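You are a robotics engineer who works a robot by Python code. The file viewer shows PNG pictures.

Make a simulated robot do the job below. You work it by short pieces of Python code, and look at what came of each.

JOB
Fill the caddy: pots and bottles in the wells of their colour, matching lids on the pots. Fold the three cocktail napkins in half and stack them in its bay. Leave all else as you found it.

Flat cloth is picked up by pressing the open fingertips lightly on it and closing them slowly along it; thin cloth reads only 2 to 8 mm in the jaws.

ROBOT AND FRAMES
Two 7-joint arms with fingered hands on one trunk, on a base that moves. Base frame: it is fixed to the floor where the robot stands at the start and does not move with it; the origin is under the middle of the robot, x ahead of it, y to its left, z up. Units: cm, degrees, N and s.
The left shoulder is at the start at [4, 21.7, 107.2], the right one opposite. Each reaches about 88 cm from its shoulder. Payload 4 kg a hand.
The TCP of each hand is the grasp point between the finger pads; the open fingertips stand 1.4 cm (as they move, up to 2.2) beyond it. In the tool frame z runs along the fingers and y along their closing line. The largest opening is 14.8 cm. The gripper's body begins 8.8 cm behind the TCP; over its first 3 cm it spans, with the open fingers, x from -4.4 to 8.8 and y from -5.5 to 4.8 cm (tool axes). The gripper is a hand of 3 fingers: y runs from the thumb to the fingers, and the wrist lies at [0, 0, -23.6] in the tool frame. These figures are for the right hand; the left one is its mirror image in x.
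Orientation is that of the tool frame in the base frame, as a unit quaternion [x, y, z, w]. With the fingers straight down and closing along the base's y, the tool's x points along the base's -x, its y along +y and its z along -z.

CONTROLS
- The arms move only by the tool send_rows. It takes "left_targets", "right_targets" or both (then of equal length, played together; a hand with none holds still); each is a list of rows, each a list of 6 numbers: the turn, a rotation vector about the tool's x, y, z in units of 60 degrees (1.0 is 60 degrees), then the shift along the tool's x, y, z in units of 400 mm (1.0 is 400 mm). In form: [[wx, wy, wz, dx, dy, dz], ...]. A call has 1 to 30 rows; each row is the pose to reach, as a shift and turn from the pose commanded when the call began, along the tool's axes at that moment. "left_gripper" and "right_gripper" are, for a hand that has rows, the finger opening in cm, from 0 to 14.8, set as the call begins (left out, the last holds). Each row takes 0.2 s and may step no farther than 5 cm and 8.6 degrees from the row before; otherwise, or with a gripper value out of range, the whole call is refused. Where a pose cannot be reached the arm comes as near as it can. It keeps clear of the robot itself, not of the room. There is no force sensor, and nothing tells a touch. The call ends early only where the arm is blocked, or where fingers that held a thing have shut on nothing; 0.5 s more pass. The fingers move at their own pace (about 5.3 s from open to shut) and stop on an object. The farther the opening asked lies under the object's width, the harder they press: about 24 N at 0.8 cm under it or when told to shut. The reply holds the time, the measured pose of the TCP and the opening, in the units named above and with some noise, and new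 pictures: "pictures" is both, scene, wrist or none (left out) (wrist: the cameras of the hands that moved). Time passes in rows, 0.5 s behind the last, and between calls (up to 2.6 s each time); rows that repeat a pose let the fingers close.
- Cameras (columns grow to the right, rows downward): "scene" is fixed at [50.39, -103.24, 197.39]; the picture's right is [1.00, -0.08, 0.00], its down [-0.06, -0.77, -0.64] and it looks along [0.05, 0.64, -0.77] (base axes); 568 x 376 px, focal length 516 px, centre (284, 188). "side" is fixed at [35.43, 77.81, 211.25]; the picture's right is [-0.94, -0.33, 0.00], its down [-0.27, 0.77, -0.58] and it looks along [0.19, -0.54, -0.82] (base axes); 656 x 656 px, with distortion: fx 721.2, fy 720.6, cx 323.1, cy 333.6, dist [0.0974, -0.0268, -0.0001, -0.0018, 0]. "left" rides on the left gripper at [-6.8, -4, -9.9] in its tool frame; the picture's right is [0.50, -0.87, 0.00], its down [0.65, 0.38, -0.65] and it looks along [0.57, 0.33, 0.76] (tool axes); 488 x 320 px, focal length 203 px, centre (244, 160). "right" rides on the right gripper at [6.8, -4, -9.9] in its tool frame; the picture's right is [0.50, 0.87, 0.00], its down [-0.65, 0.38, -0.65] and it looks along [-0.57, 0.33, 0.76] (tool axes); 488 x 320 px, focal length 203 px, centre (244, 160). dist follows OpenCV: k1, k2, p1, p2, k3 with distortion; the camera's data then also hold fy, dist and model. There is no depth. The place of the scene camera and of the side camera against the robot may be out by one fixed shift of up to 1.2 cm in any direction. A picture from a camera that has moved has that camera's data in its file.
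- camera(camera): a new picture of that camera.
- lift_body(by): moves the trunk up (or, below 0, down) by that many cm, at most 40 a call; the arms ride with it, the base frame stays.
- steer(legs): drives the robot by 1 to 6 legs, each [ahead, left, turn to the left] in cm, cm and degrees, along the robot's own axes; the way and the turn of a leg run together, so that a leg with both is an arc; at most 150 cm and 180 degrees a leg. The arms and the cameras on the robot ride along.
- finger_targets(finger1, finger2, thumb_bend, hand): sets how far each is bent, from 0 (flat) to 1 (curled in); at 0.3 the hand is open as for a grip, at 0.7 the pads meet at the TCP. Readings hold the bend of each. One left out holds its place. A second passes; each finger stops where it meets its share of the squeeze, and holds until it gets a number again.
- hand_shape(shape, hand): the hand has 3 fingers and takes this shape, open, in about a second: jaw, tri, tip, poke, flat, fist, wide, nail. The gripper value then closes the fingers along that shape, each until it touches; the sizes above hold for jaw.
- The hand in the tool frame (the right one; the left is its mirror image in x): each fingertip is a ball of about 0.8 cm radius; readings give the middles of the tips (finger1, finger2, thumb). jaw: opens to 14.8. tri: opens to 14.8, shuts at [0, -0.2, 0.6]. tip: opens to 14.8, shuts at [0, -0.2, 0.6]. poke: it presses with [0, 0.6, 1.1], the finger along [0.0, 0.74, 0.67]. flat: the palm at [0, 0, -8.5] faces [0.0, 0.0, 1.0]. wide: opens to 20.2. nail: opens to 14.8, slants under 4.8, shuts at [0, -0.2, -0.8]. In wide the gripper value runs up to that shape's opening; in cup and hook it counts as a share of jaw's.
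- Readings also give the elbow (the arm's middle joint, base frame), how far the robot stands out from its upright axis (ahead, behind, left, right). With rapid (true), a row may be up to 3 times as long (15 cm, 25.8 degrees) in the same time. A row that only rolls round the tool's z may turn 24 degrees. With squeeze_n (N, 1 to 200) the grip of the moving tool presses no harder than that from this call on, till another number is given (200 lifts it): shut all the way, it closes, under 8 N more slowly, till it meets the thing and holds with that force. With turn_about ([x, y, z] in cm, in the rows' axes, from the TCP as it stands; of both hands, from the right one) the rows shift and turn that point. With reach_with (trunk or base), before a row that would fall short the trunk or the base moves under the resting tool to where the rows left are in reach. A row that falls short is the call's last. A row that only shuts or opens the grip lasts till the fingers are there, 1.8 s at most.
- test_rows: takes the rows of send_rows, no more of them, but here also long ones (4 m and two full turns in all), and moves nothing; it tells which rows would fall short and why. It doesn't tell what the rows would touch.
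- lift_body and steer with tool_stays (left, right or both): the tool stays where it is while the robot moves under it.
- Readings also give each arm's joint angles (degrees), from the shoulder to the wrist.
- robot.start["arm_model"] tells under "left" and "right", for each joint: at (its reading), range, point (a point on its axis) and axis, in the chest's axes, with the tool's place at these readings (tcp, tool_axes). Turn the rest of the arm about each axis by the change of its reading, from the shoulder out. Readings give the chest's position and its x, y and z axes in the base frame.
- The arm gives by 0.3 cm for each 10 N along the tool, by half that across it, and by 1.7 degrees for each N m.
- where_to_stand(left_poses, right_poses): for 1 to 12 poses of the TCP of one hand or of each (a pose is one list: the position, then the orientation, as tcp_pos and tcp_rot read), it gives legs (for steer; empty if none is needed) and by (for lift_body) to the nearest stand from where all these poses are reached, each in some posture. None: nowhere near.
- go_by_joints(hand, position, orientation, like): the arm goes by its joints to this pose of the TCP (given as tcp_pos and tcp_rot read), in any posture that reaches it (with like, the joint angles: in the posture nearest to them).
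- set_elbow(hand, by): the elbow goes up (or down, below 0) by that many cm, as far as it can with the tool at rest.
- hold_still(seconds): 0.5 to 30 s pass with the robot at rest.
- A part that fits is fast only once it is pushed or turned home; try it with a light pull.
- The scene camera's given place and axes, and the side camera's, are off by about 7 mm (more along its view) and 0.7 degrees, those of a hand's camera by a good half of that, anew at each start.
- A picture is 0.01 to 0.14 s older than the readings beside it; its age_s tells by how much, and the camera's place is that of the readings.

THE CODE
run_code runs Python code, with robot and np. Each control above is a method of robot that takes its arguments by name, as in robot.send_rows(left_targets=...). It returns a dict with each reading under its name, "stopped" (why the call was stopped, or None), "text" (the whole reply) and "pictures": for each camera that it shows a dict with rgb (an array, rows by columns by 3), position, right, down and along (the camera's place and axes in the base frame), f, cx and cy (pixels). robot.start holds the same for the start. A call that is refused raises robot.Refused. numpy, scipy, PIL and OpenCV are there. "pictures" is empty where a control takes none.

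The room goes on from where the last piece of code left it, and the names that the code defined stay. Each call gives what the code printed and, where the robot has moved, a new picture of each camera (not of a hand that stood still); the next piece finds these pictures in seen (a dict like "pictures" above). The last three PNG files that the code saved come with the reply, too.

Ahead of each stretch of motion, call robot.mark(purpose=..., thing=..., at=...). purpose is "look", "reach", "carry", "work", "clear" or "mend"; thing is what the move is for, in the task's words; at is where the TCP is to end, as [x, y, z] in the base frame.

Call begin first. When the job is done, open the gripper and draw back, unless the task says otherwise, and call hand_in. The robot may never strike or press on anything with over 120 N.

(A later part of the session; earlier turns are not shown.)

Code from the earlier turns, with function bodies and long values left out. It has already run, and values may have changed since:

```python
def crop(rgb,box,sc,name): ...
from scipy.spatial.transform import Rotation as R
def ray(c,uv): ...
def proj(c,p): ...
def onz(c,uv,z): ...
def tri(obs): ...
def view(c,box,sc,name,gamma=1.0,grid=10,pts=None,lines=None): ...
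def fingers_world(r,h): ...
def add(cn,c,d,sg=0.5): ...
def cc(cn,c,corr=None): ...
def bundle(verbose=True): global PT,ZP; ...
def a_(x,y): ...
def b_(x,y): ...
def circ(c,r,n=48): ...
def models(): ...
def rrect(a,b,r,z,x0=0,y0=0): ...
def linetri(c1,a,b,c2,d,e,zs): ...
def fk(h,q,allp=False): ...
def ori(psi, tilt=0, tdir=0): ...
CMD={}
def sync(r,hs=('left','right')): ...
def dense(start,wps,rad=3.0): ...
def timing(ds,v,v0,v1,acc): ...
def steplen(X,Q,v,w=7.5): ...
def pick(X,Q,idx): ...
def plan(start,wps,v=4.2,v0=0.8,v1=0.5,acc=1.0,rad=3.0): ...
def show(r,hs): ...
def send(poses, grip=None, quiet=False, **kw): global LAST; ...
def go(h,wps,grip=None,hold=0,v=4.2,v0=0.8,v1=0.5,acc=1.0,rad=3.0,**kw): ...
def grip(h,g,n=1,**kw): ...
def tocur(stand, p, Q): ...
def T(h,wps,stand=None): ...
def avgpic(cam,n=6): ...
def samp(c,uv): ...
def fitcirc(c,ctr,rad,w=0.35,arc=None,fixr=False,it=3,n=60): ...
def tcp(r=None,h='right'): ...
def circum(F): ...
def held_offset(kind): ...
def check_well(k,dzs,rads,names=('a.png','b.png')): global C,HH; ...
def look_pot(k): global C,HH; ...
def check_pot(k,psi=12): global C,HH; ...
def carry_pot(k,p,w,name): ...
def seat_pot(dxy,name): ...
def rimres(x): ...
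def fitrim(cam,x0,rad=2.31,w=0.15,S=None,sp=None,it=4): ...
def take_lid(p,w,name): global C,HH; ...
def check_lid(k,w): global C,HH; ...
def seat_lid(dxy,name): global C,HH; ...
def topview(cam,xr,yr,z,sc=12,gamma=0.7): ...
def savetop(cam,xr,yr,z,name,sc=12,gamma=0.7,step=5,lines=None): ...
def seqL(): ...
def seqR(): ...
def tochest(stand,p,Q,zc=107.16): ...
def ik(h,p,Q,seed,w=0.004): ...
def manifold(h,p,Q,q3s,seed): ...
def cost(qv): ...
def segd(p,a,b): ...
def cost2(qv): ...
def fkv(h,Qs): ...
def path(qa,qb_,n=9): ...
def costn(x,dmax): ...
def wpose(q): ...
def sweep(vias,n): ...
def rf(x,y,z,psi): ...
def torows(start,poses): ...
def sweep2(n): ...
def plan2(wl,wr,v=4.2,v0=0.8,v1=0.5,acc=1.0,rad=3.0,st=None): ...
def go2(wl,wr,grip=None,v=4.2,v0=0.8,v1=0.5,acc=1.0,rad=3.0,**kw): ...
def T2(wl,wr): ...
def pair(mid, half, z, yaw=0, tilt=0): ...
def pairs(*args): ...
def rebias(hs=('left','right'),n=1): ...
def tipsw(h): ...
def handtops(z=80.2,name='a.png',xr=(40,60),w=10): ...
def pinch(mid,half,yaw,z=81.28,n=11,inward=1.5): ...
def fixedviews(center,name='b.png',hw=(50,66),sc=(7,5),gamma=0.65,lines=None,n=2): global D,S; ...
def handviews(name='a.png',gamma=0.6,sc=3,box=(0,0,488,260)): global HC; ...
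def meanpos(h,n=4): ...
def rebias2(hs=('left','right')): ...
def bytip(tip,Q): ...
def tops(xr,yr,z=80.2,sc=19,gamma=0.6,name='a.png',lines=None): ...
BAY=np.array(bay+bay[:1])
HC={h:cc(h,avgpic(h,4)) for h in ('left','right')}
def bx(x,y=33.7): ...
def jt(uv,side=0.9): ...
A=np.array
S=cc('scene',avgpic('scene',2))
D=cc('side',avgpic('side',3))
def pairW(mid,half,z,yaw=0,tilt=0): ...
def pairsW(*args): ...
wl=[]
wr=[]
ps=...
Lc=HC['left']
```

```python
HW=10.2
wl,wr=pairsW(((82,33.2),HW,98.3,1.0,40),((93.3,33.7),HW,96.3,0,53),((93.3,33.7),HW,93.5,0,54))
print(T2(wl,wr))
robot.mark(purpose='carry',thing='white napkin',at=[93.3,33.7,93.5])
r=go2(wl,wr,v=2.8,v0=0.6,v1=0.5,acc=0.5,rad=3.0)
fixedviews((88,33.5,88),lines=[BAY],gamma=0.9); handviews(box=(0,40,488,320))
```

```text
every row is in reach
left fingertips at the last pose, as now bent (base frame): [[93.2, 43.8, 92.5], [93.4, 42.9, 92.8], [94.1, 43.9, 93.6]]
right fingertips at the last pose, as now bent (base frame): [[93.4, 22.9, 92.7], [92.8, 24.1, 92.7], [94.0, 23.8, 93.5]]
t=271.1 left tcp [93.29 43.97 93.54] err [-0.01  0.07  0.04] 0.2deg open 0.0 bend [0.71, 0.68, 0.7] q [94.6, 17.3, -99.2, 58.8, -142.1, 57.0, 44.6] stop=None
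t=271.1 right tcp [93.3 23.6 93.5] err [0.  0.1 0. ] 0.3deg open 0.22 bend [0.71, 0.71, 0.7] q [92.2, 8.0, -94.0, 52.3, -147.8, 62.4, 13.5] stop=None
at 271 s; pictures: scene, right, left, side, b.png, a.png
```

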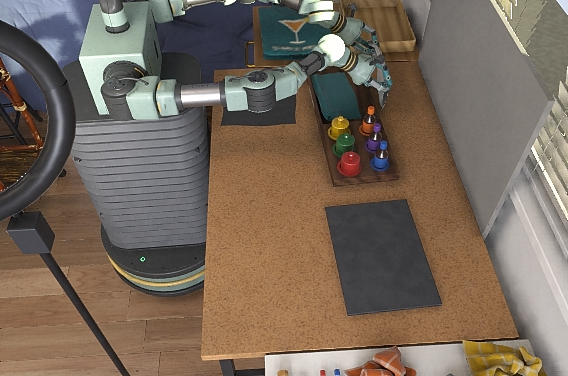

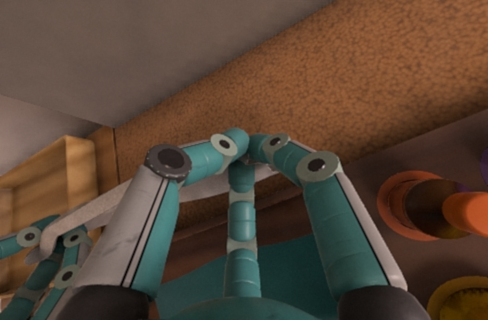

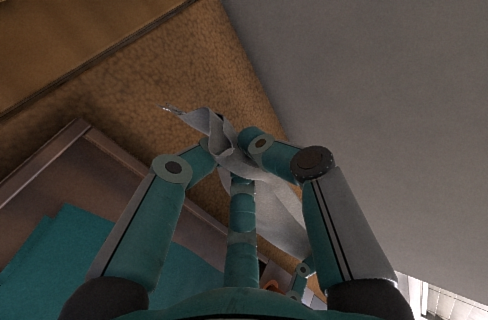

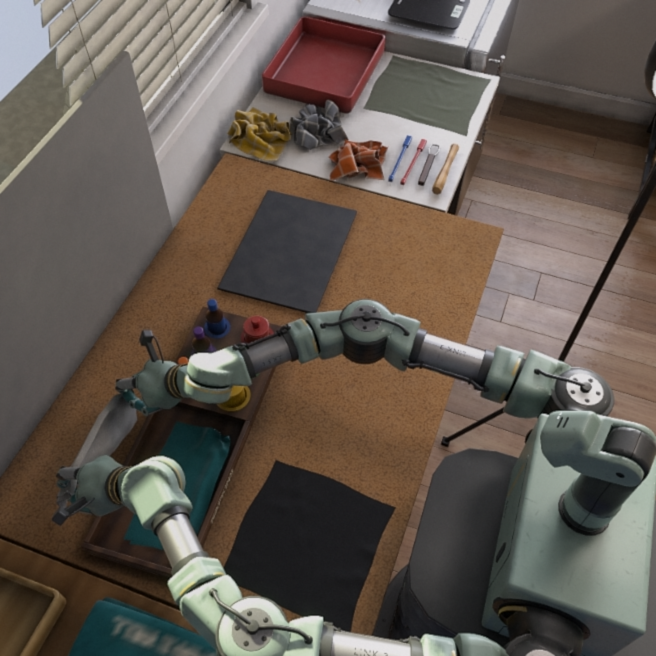

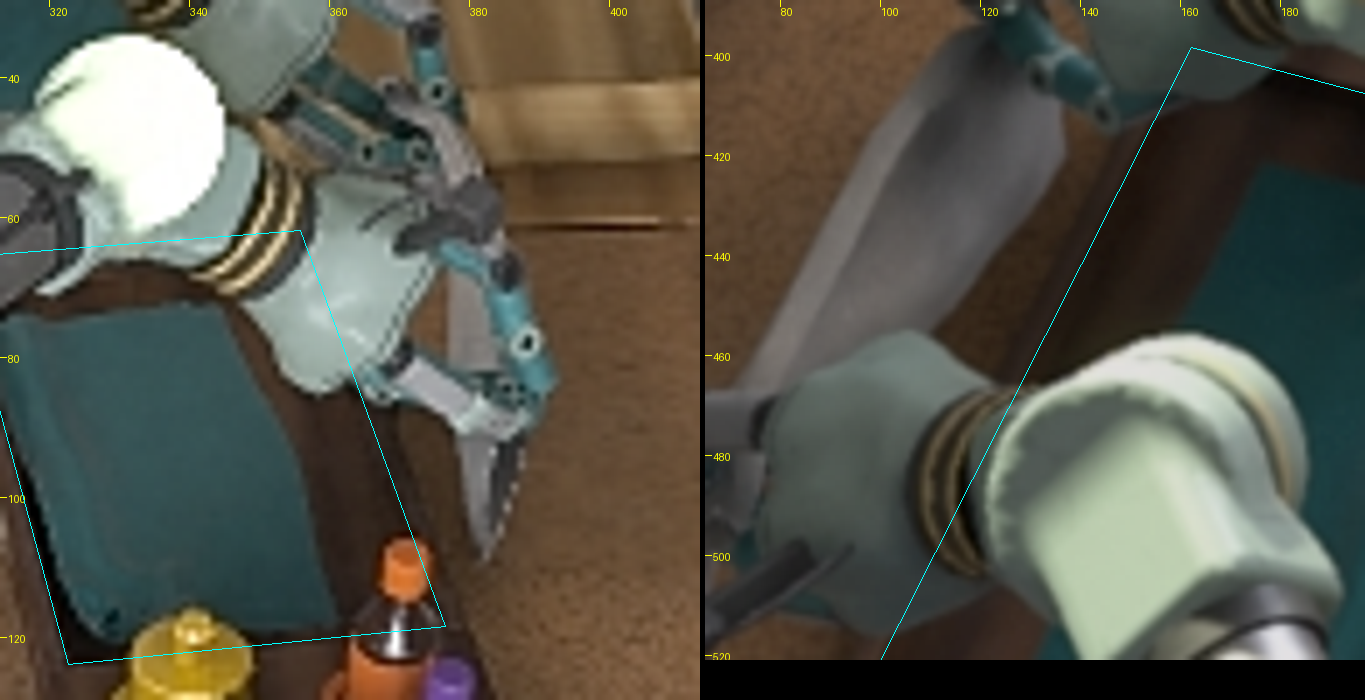

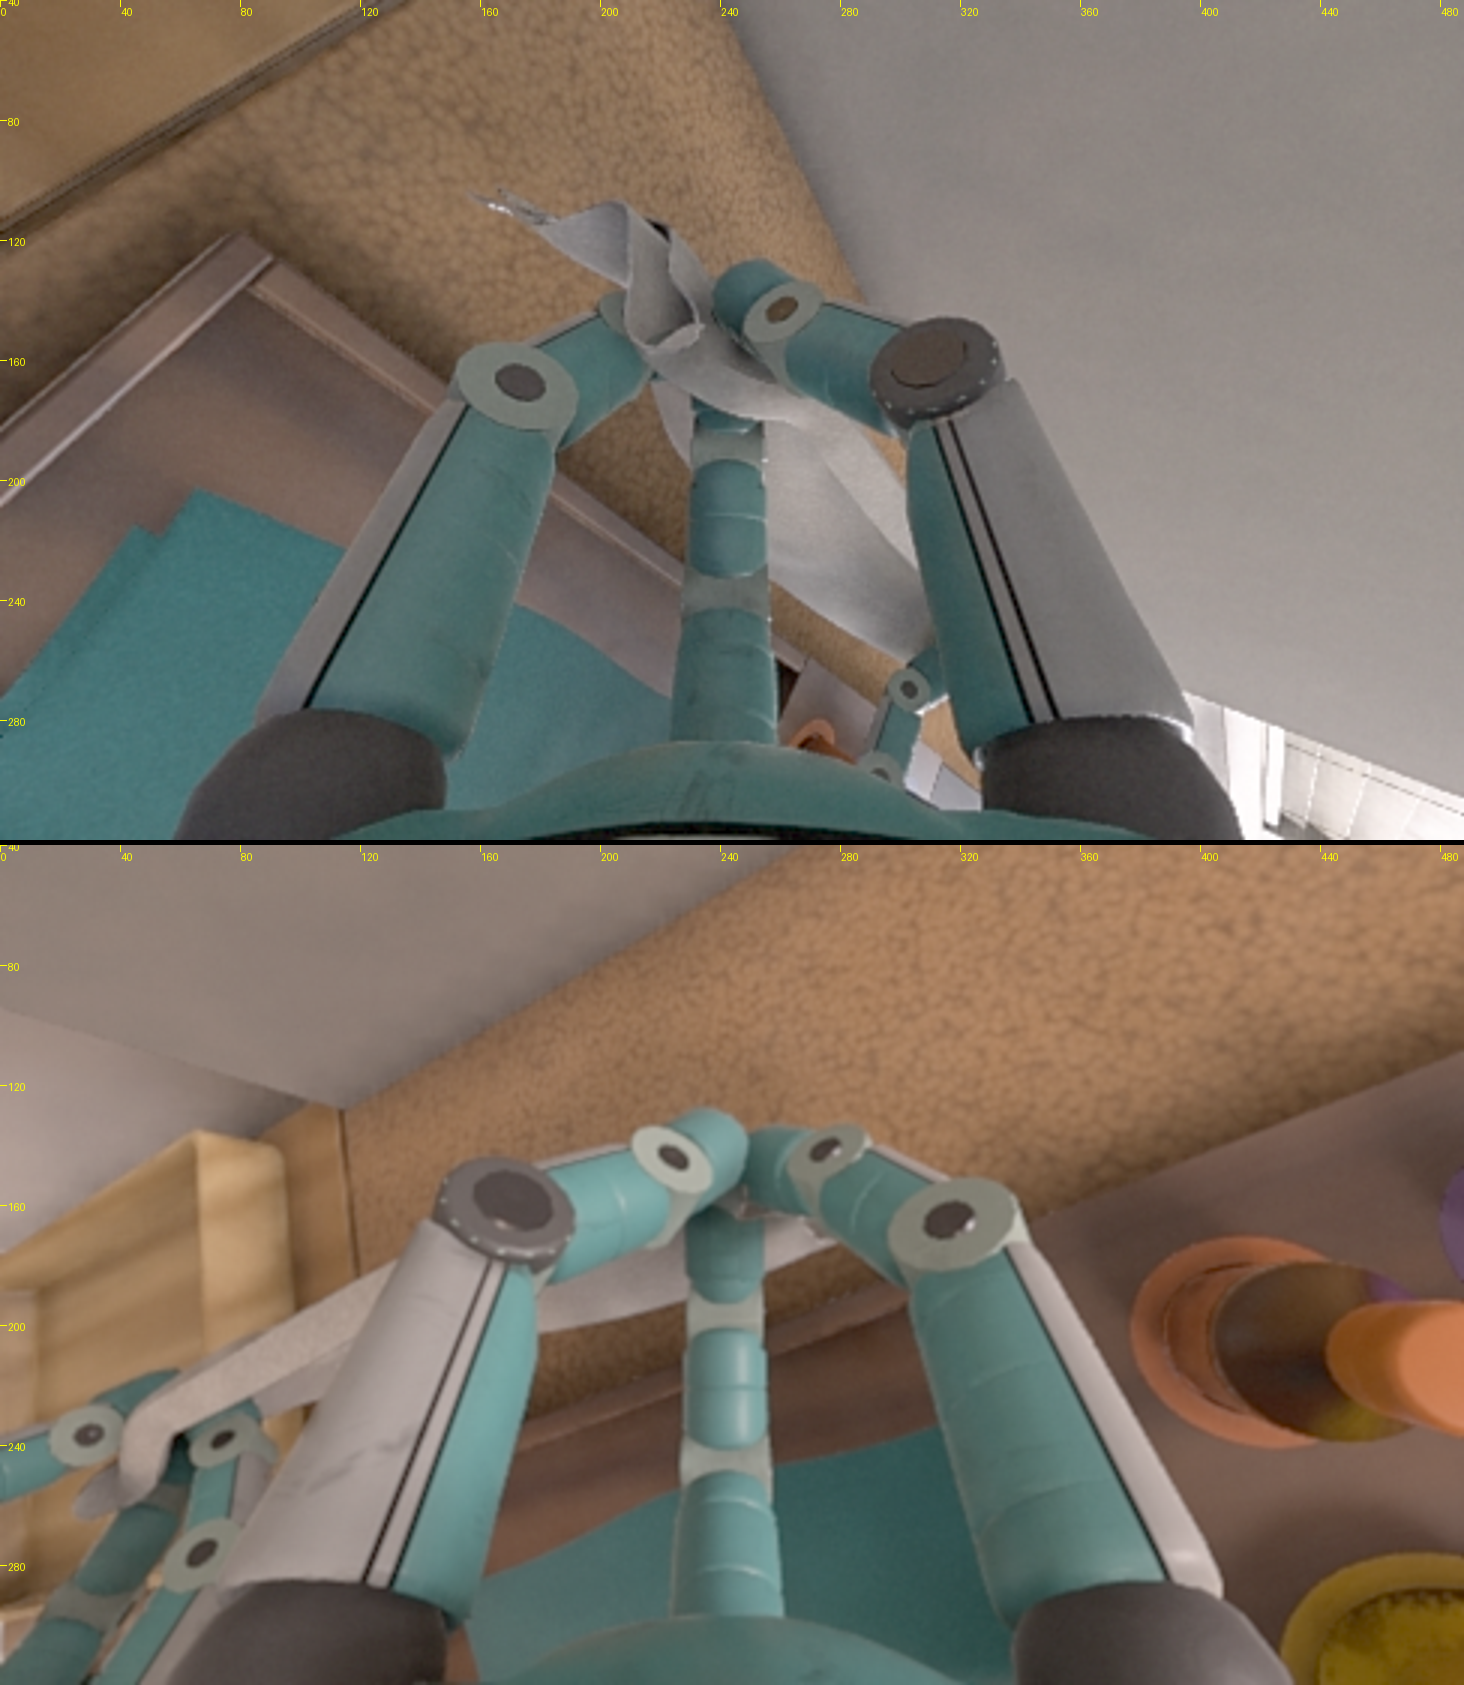

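```python
wl,wr=pairsW(((92.5,33.6),HW,91.0,-0.5,54),((89.5,33.4),HW,89.0,-1,52),((85.3,33.2),HW,87.5,-1.5,45),((80.3,33.0),HW,86.1,-1.9,35))
robot.mark(purpose='carry',thing='white napkin',at=[77,33.0,85])
r=go2(wl,wr,v=1.6,v0=0.6,v1=0.6,acc=0.5,rad=2.5)
fixedviews((81,33.5,83),lines=[BAY],gamma=0.9); handviews(); tops((69,92),(16,51),z=81.8,sc=22,lines=[BAY],name='c.png',gamma=0.8)
```

```text
t=274.5 left tcp [80.55 43.25 86.16] err [-0.09  0.06  0.06] 0.2deg open 0.0 bend [0.72, 0.68, 0.7] q [95.6, 25.9, -103.0, 84.1, -136.7, 73.3, 45.6] stop=None
t=274.5 right tcp [79.87 22.83 86.08] err [-0.09  0.02 -0.02] 0.1deg open 0.22 bend [0.71, 0.71, 0.7] q [94.2, 17.8, -100.6, 81.8, -142.4, 81.4, 21.1] stop=None
at 274 s; pictures: scene, right, left, side, b.png, a.png, c.png
```

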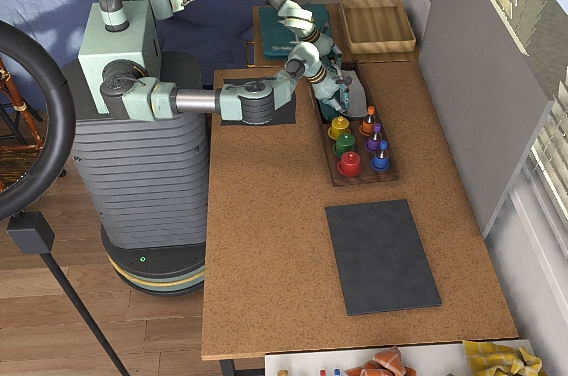

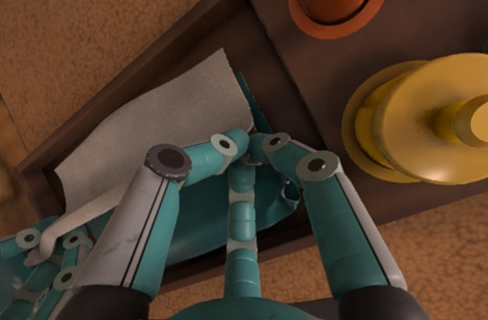

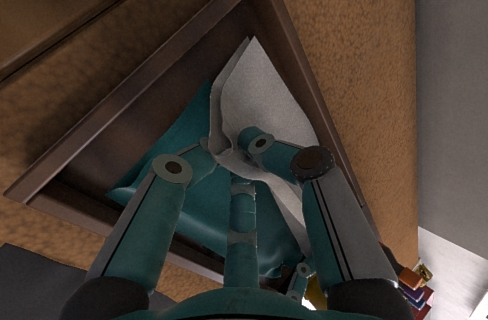

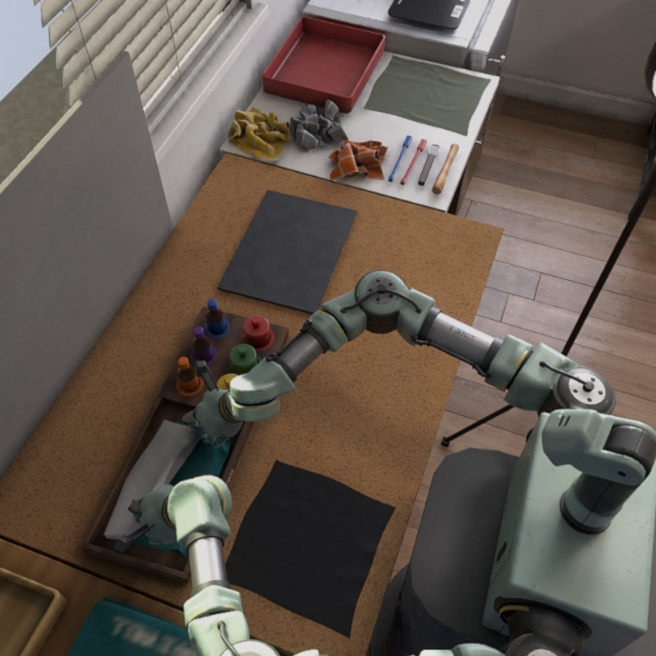

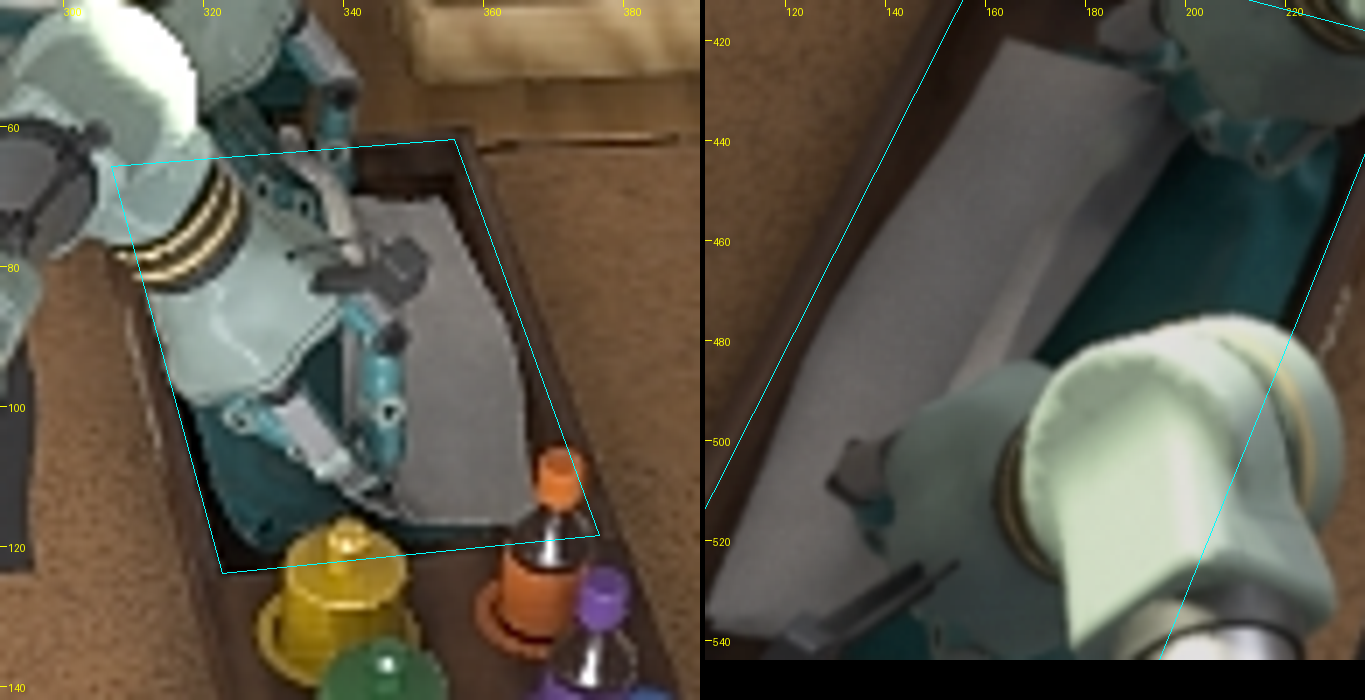

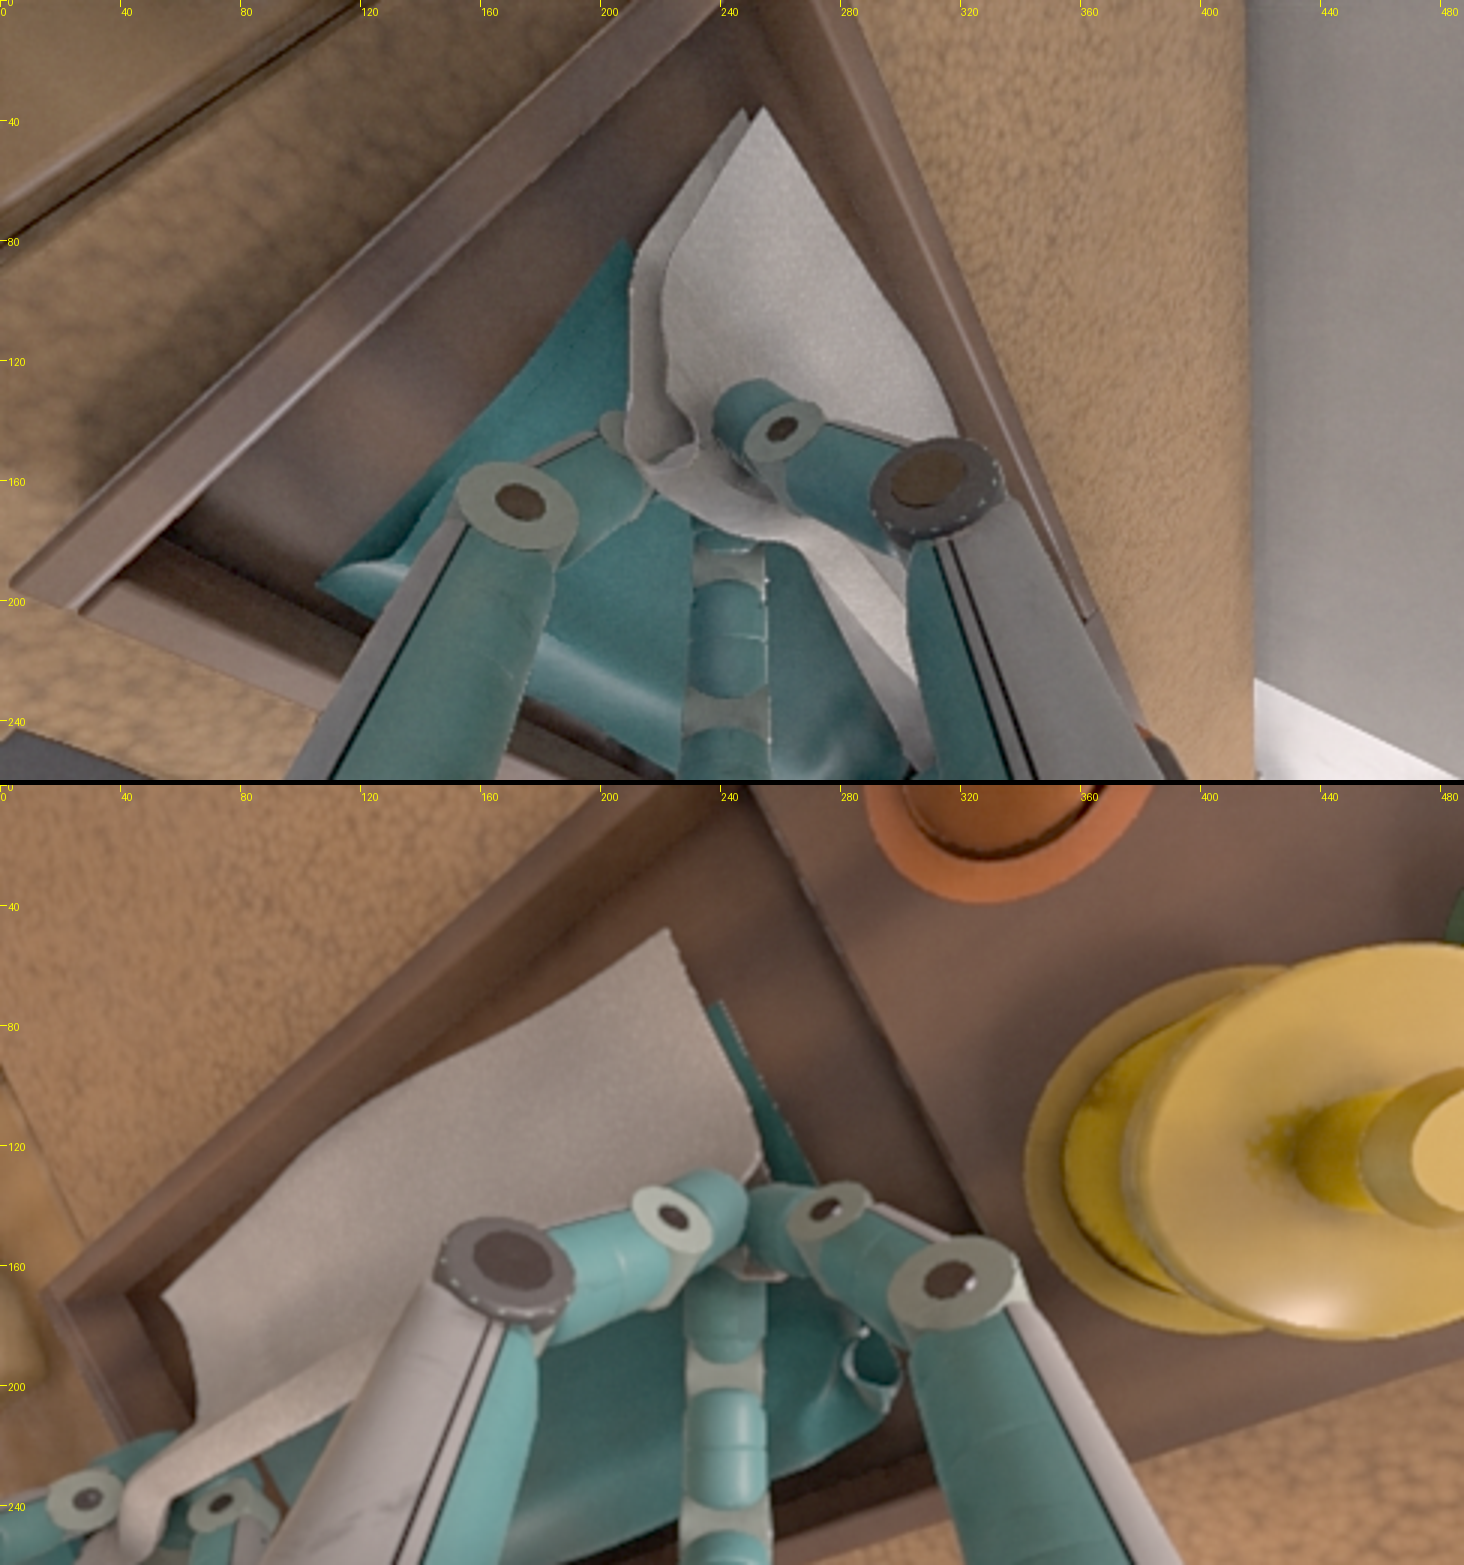

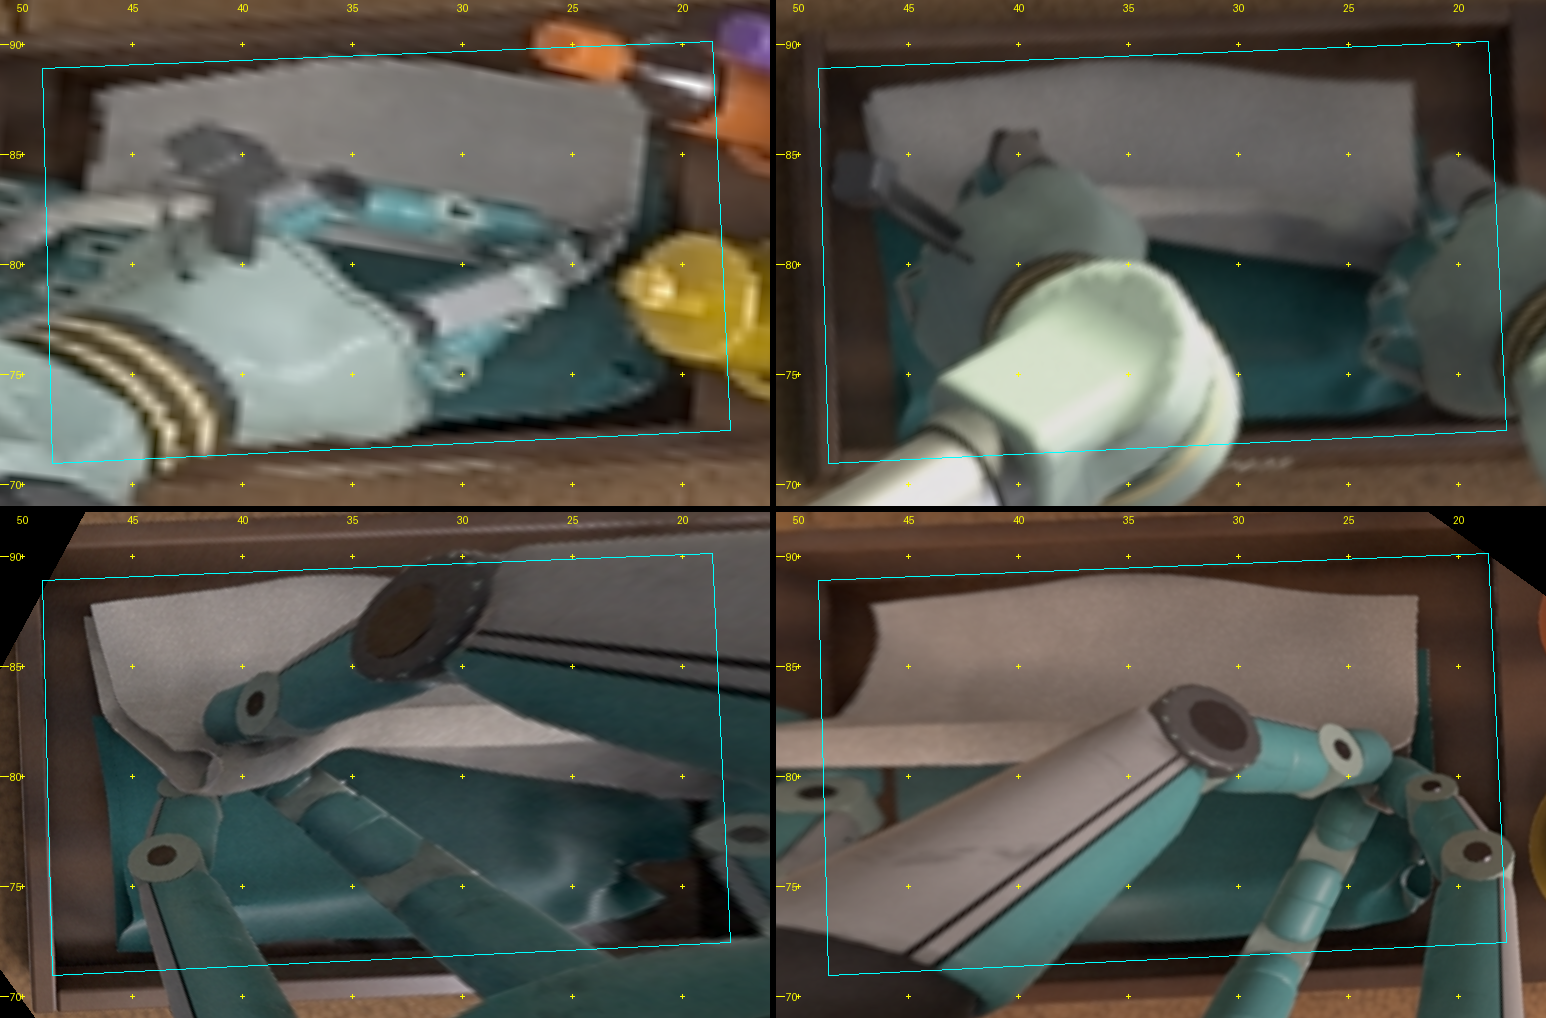

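```python
fl=(A([77.3,43.1,84.5]),ori(89,34,-1)); fr=(A([76.9,22.7,84.9]),ori(119,28,-1))
r=go2([fl],[fr],v=1.0,v0=0.6,v1=0.4)
robot.mark(purpose='clear',thing='white napkin',at=[76,33,90])
r=send({'left':[fl]*4,'right':[fr]*4},{'left':3.4,'right':3.0})
fixedviews((81,33.5,83),lines=[BAY],gamma=0.9); handviews(); tops((69,92),(16,51),z=81.8,sc=22,lines=[BAY],name='c.png',gamma=0.8)
```

```text
t=276.0 left tcp [77.19 43.17 84.55] err [-0.11  0.07  0.05] 0.2deg open 0.0 bend [0.72, 0.68, 0.7] q [96.6, 27.9, -105.7, 92.4, -139.5, 75.3, 52.6] stop=None
t=276.0 right tcp [76.78 22.75 84.94] err [-0.12  0.05  0.04] 0.2deg open 0.22 bend [0.71, 0.71, 0.7] q [94.8, 19.0, -100.1, 84.1, -136.2, 84.6, 17.4] stop=None
t=278.0 left tcp [77.21 43.21 84.57] err [-0.09  0.11  0.07] 0.2deg open 3.51 bend [0.61, 0.61, 0.6] q [96.7, 27.9, -105.7, 92.4, -139.4, 75.4, 52.6] stop=None
t=278.0 right tcp [76.81 22.69 84.89] err [-0.09 -0.01 -0.01] 0.2deg open 3.13 bend [0.62, 0.62, 0.61] q [94.8, 19.0, -100.2, 84.0, -136.2, 84.6, 17.3] stop=None
at 278 s; pictures: scene, right, left, side, b.png, a.png, c.png
```

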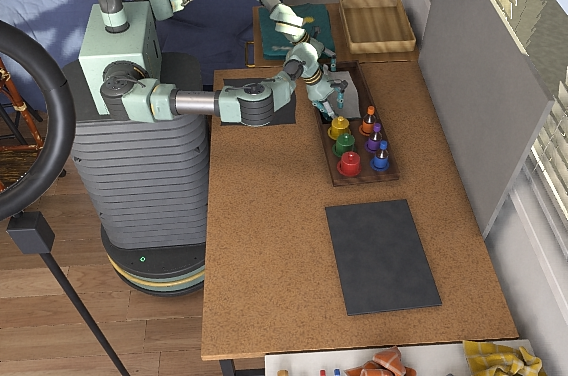

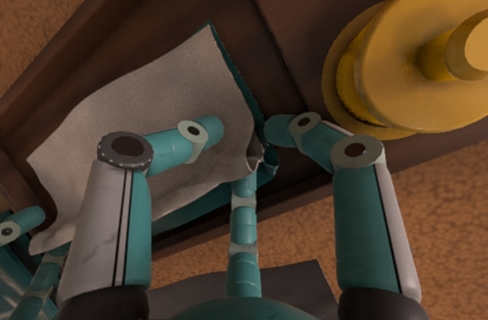

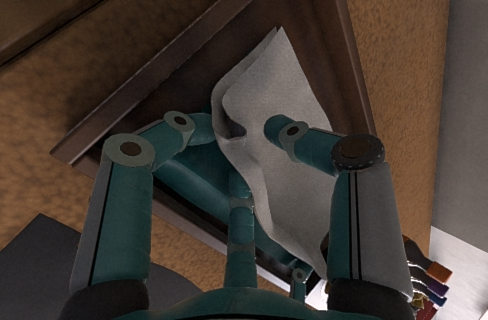

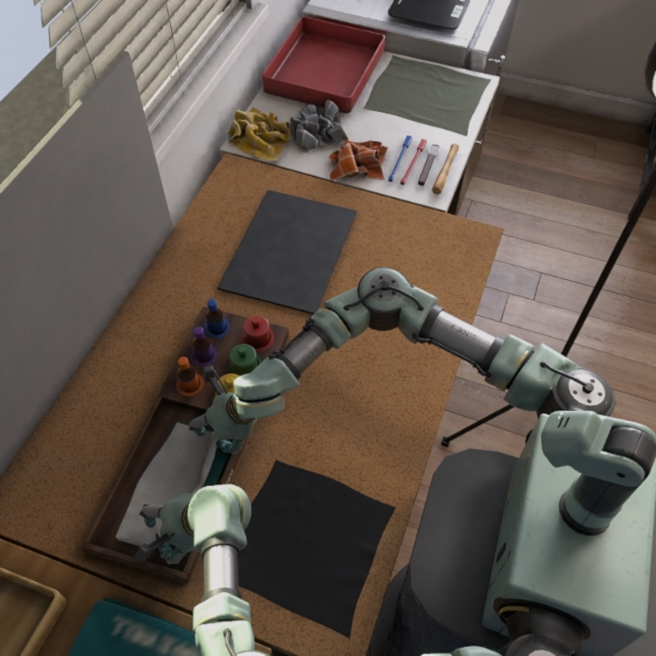

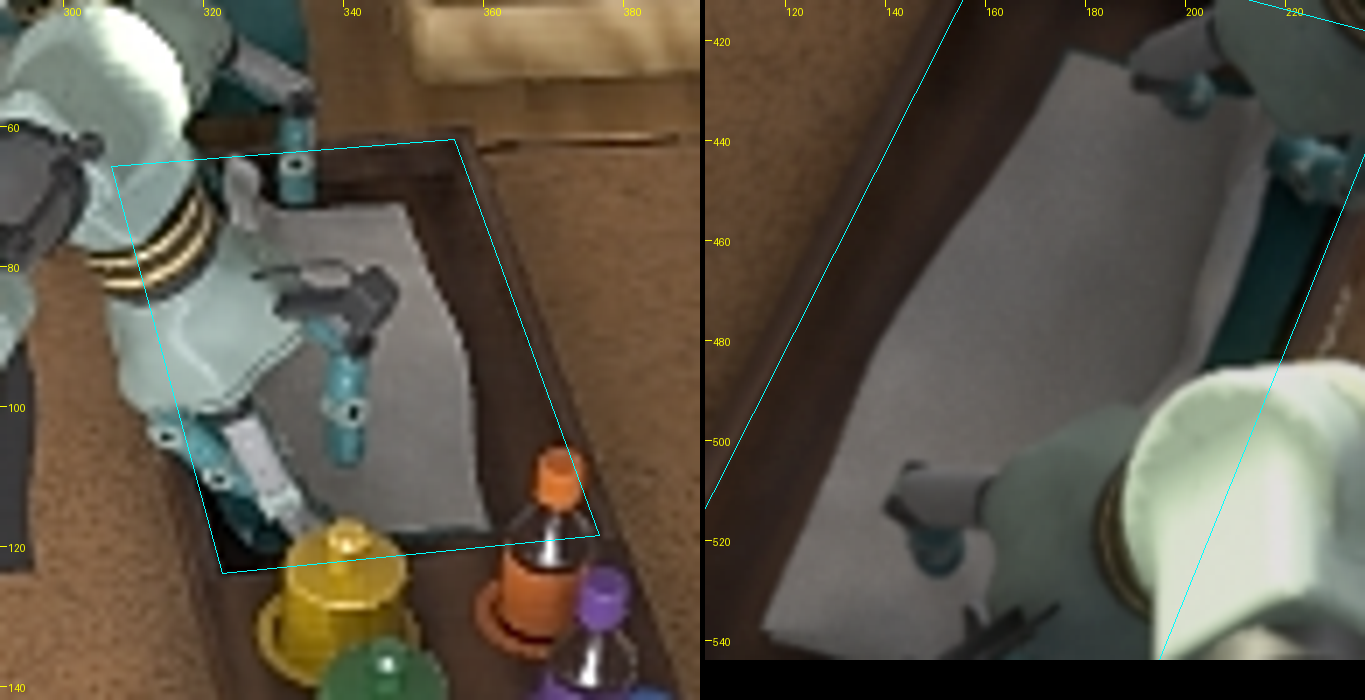

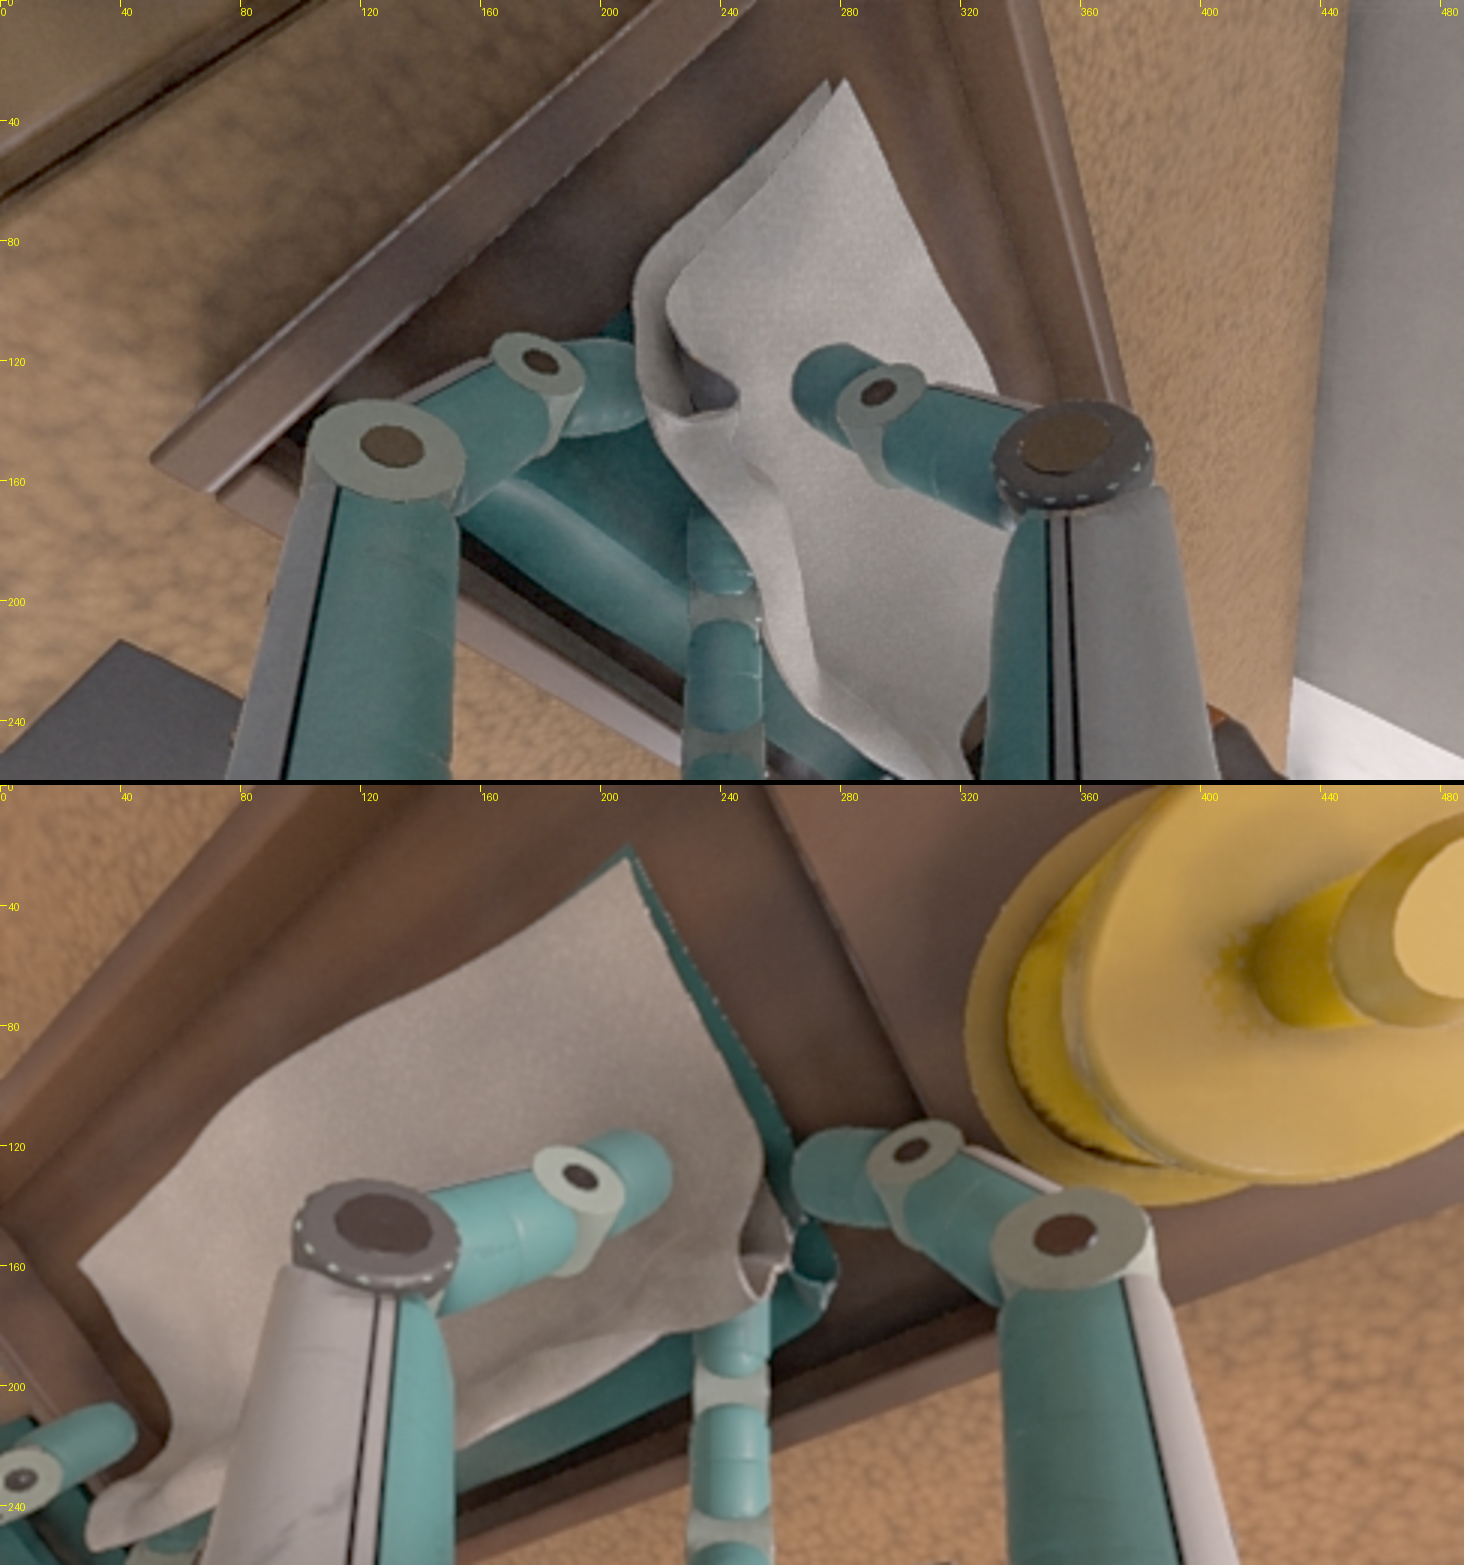

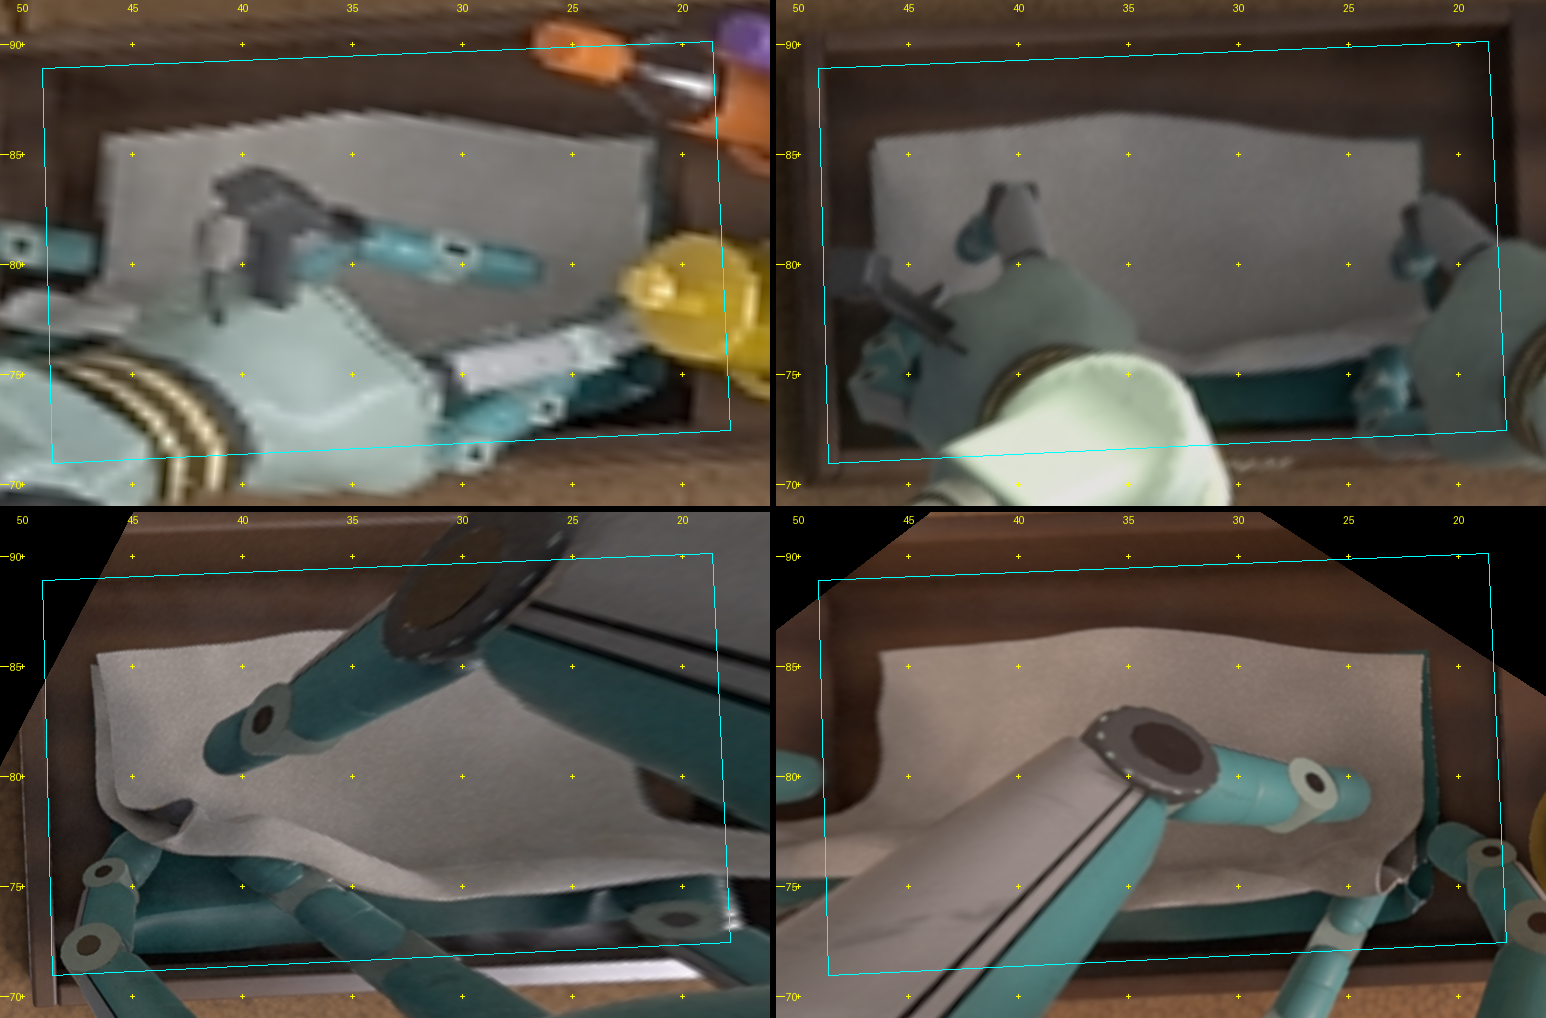

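```python
wl=[(fl[0]+A(d),fl[1]) for d in ([-0.6,0,0.25],[-3.2,0,1.1],[-5.5,0.1,2.2])]+[(A([68.5,44.3,90.5]),ori(80,28,-1))]
wr=[(fr[0]+A(d),fr[1]) for d in ([-0.3,0,0.5],[-3.0,0,1.5],[-5.2,0.1,2.4])]+[(A([68.2,22.9,90.5]),ori(119,25,-1))]
robot.mark(purpose='clear',thing='white napkin',at=[68.4,33.5,90.5])
r=go2(wl,wr,v=1.5,v0=0.5,v1=1.0,acc=0.4,rad=0.8)
fixedviews((81,33.5,83),lines=[BAY],gamma=0.9); handviews(); tops((69,92),(16,51),z=81.8,sc=22,lines=[BAY],name='c.png',gamma=0.8)
```

```text
t=280.4 left tcp [68.35 44.32 90.5 ] err [-0.15  0.02  0.  ] 0.2deg open 3.51 bend [0.61, 0.61, 0.6] q [107.5, 34.1, -106.0, 109.5, -131.2, 85.4, 44.5] stop=None
t=280.4 right tcp [68.15 22.9  90.48] err [-0.05  0.   -0.02] 0.1deg open 3.13 bend [0.62, 0.62, 0.61] q [103.0, 23.3, -99.0, 102.8, -133.3, 95.6, 23.8] stop=None
at 280 s; pictures: scene, right, left, side, b.png, a.png, c.png
```

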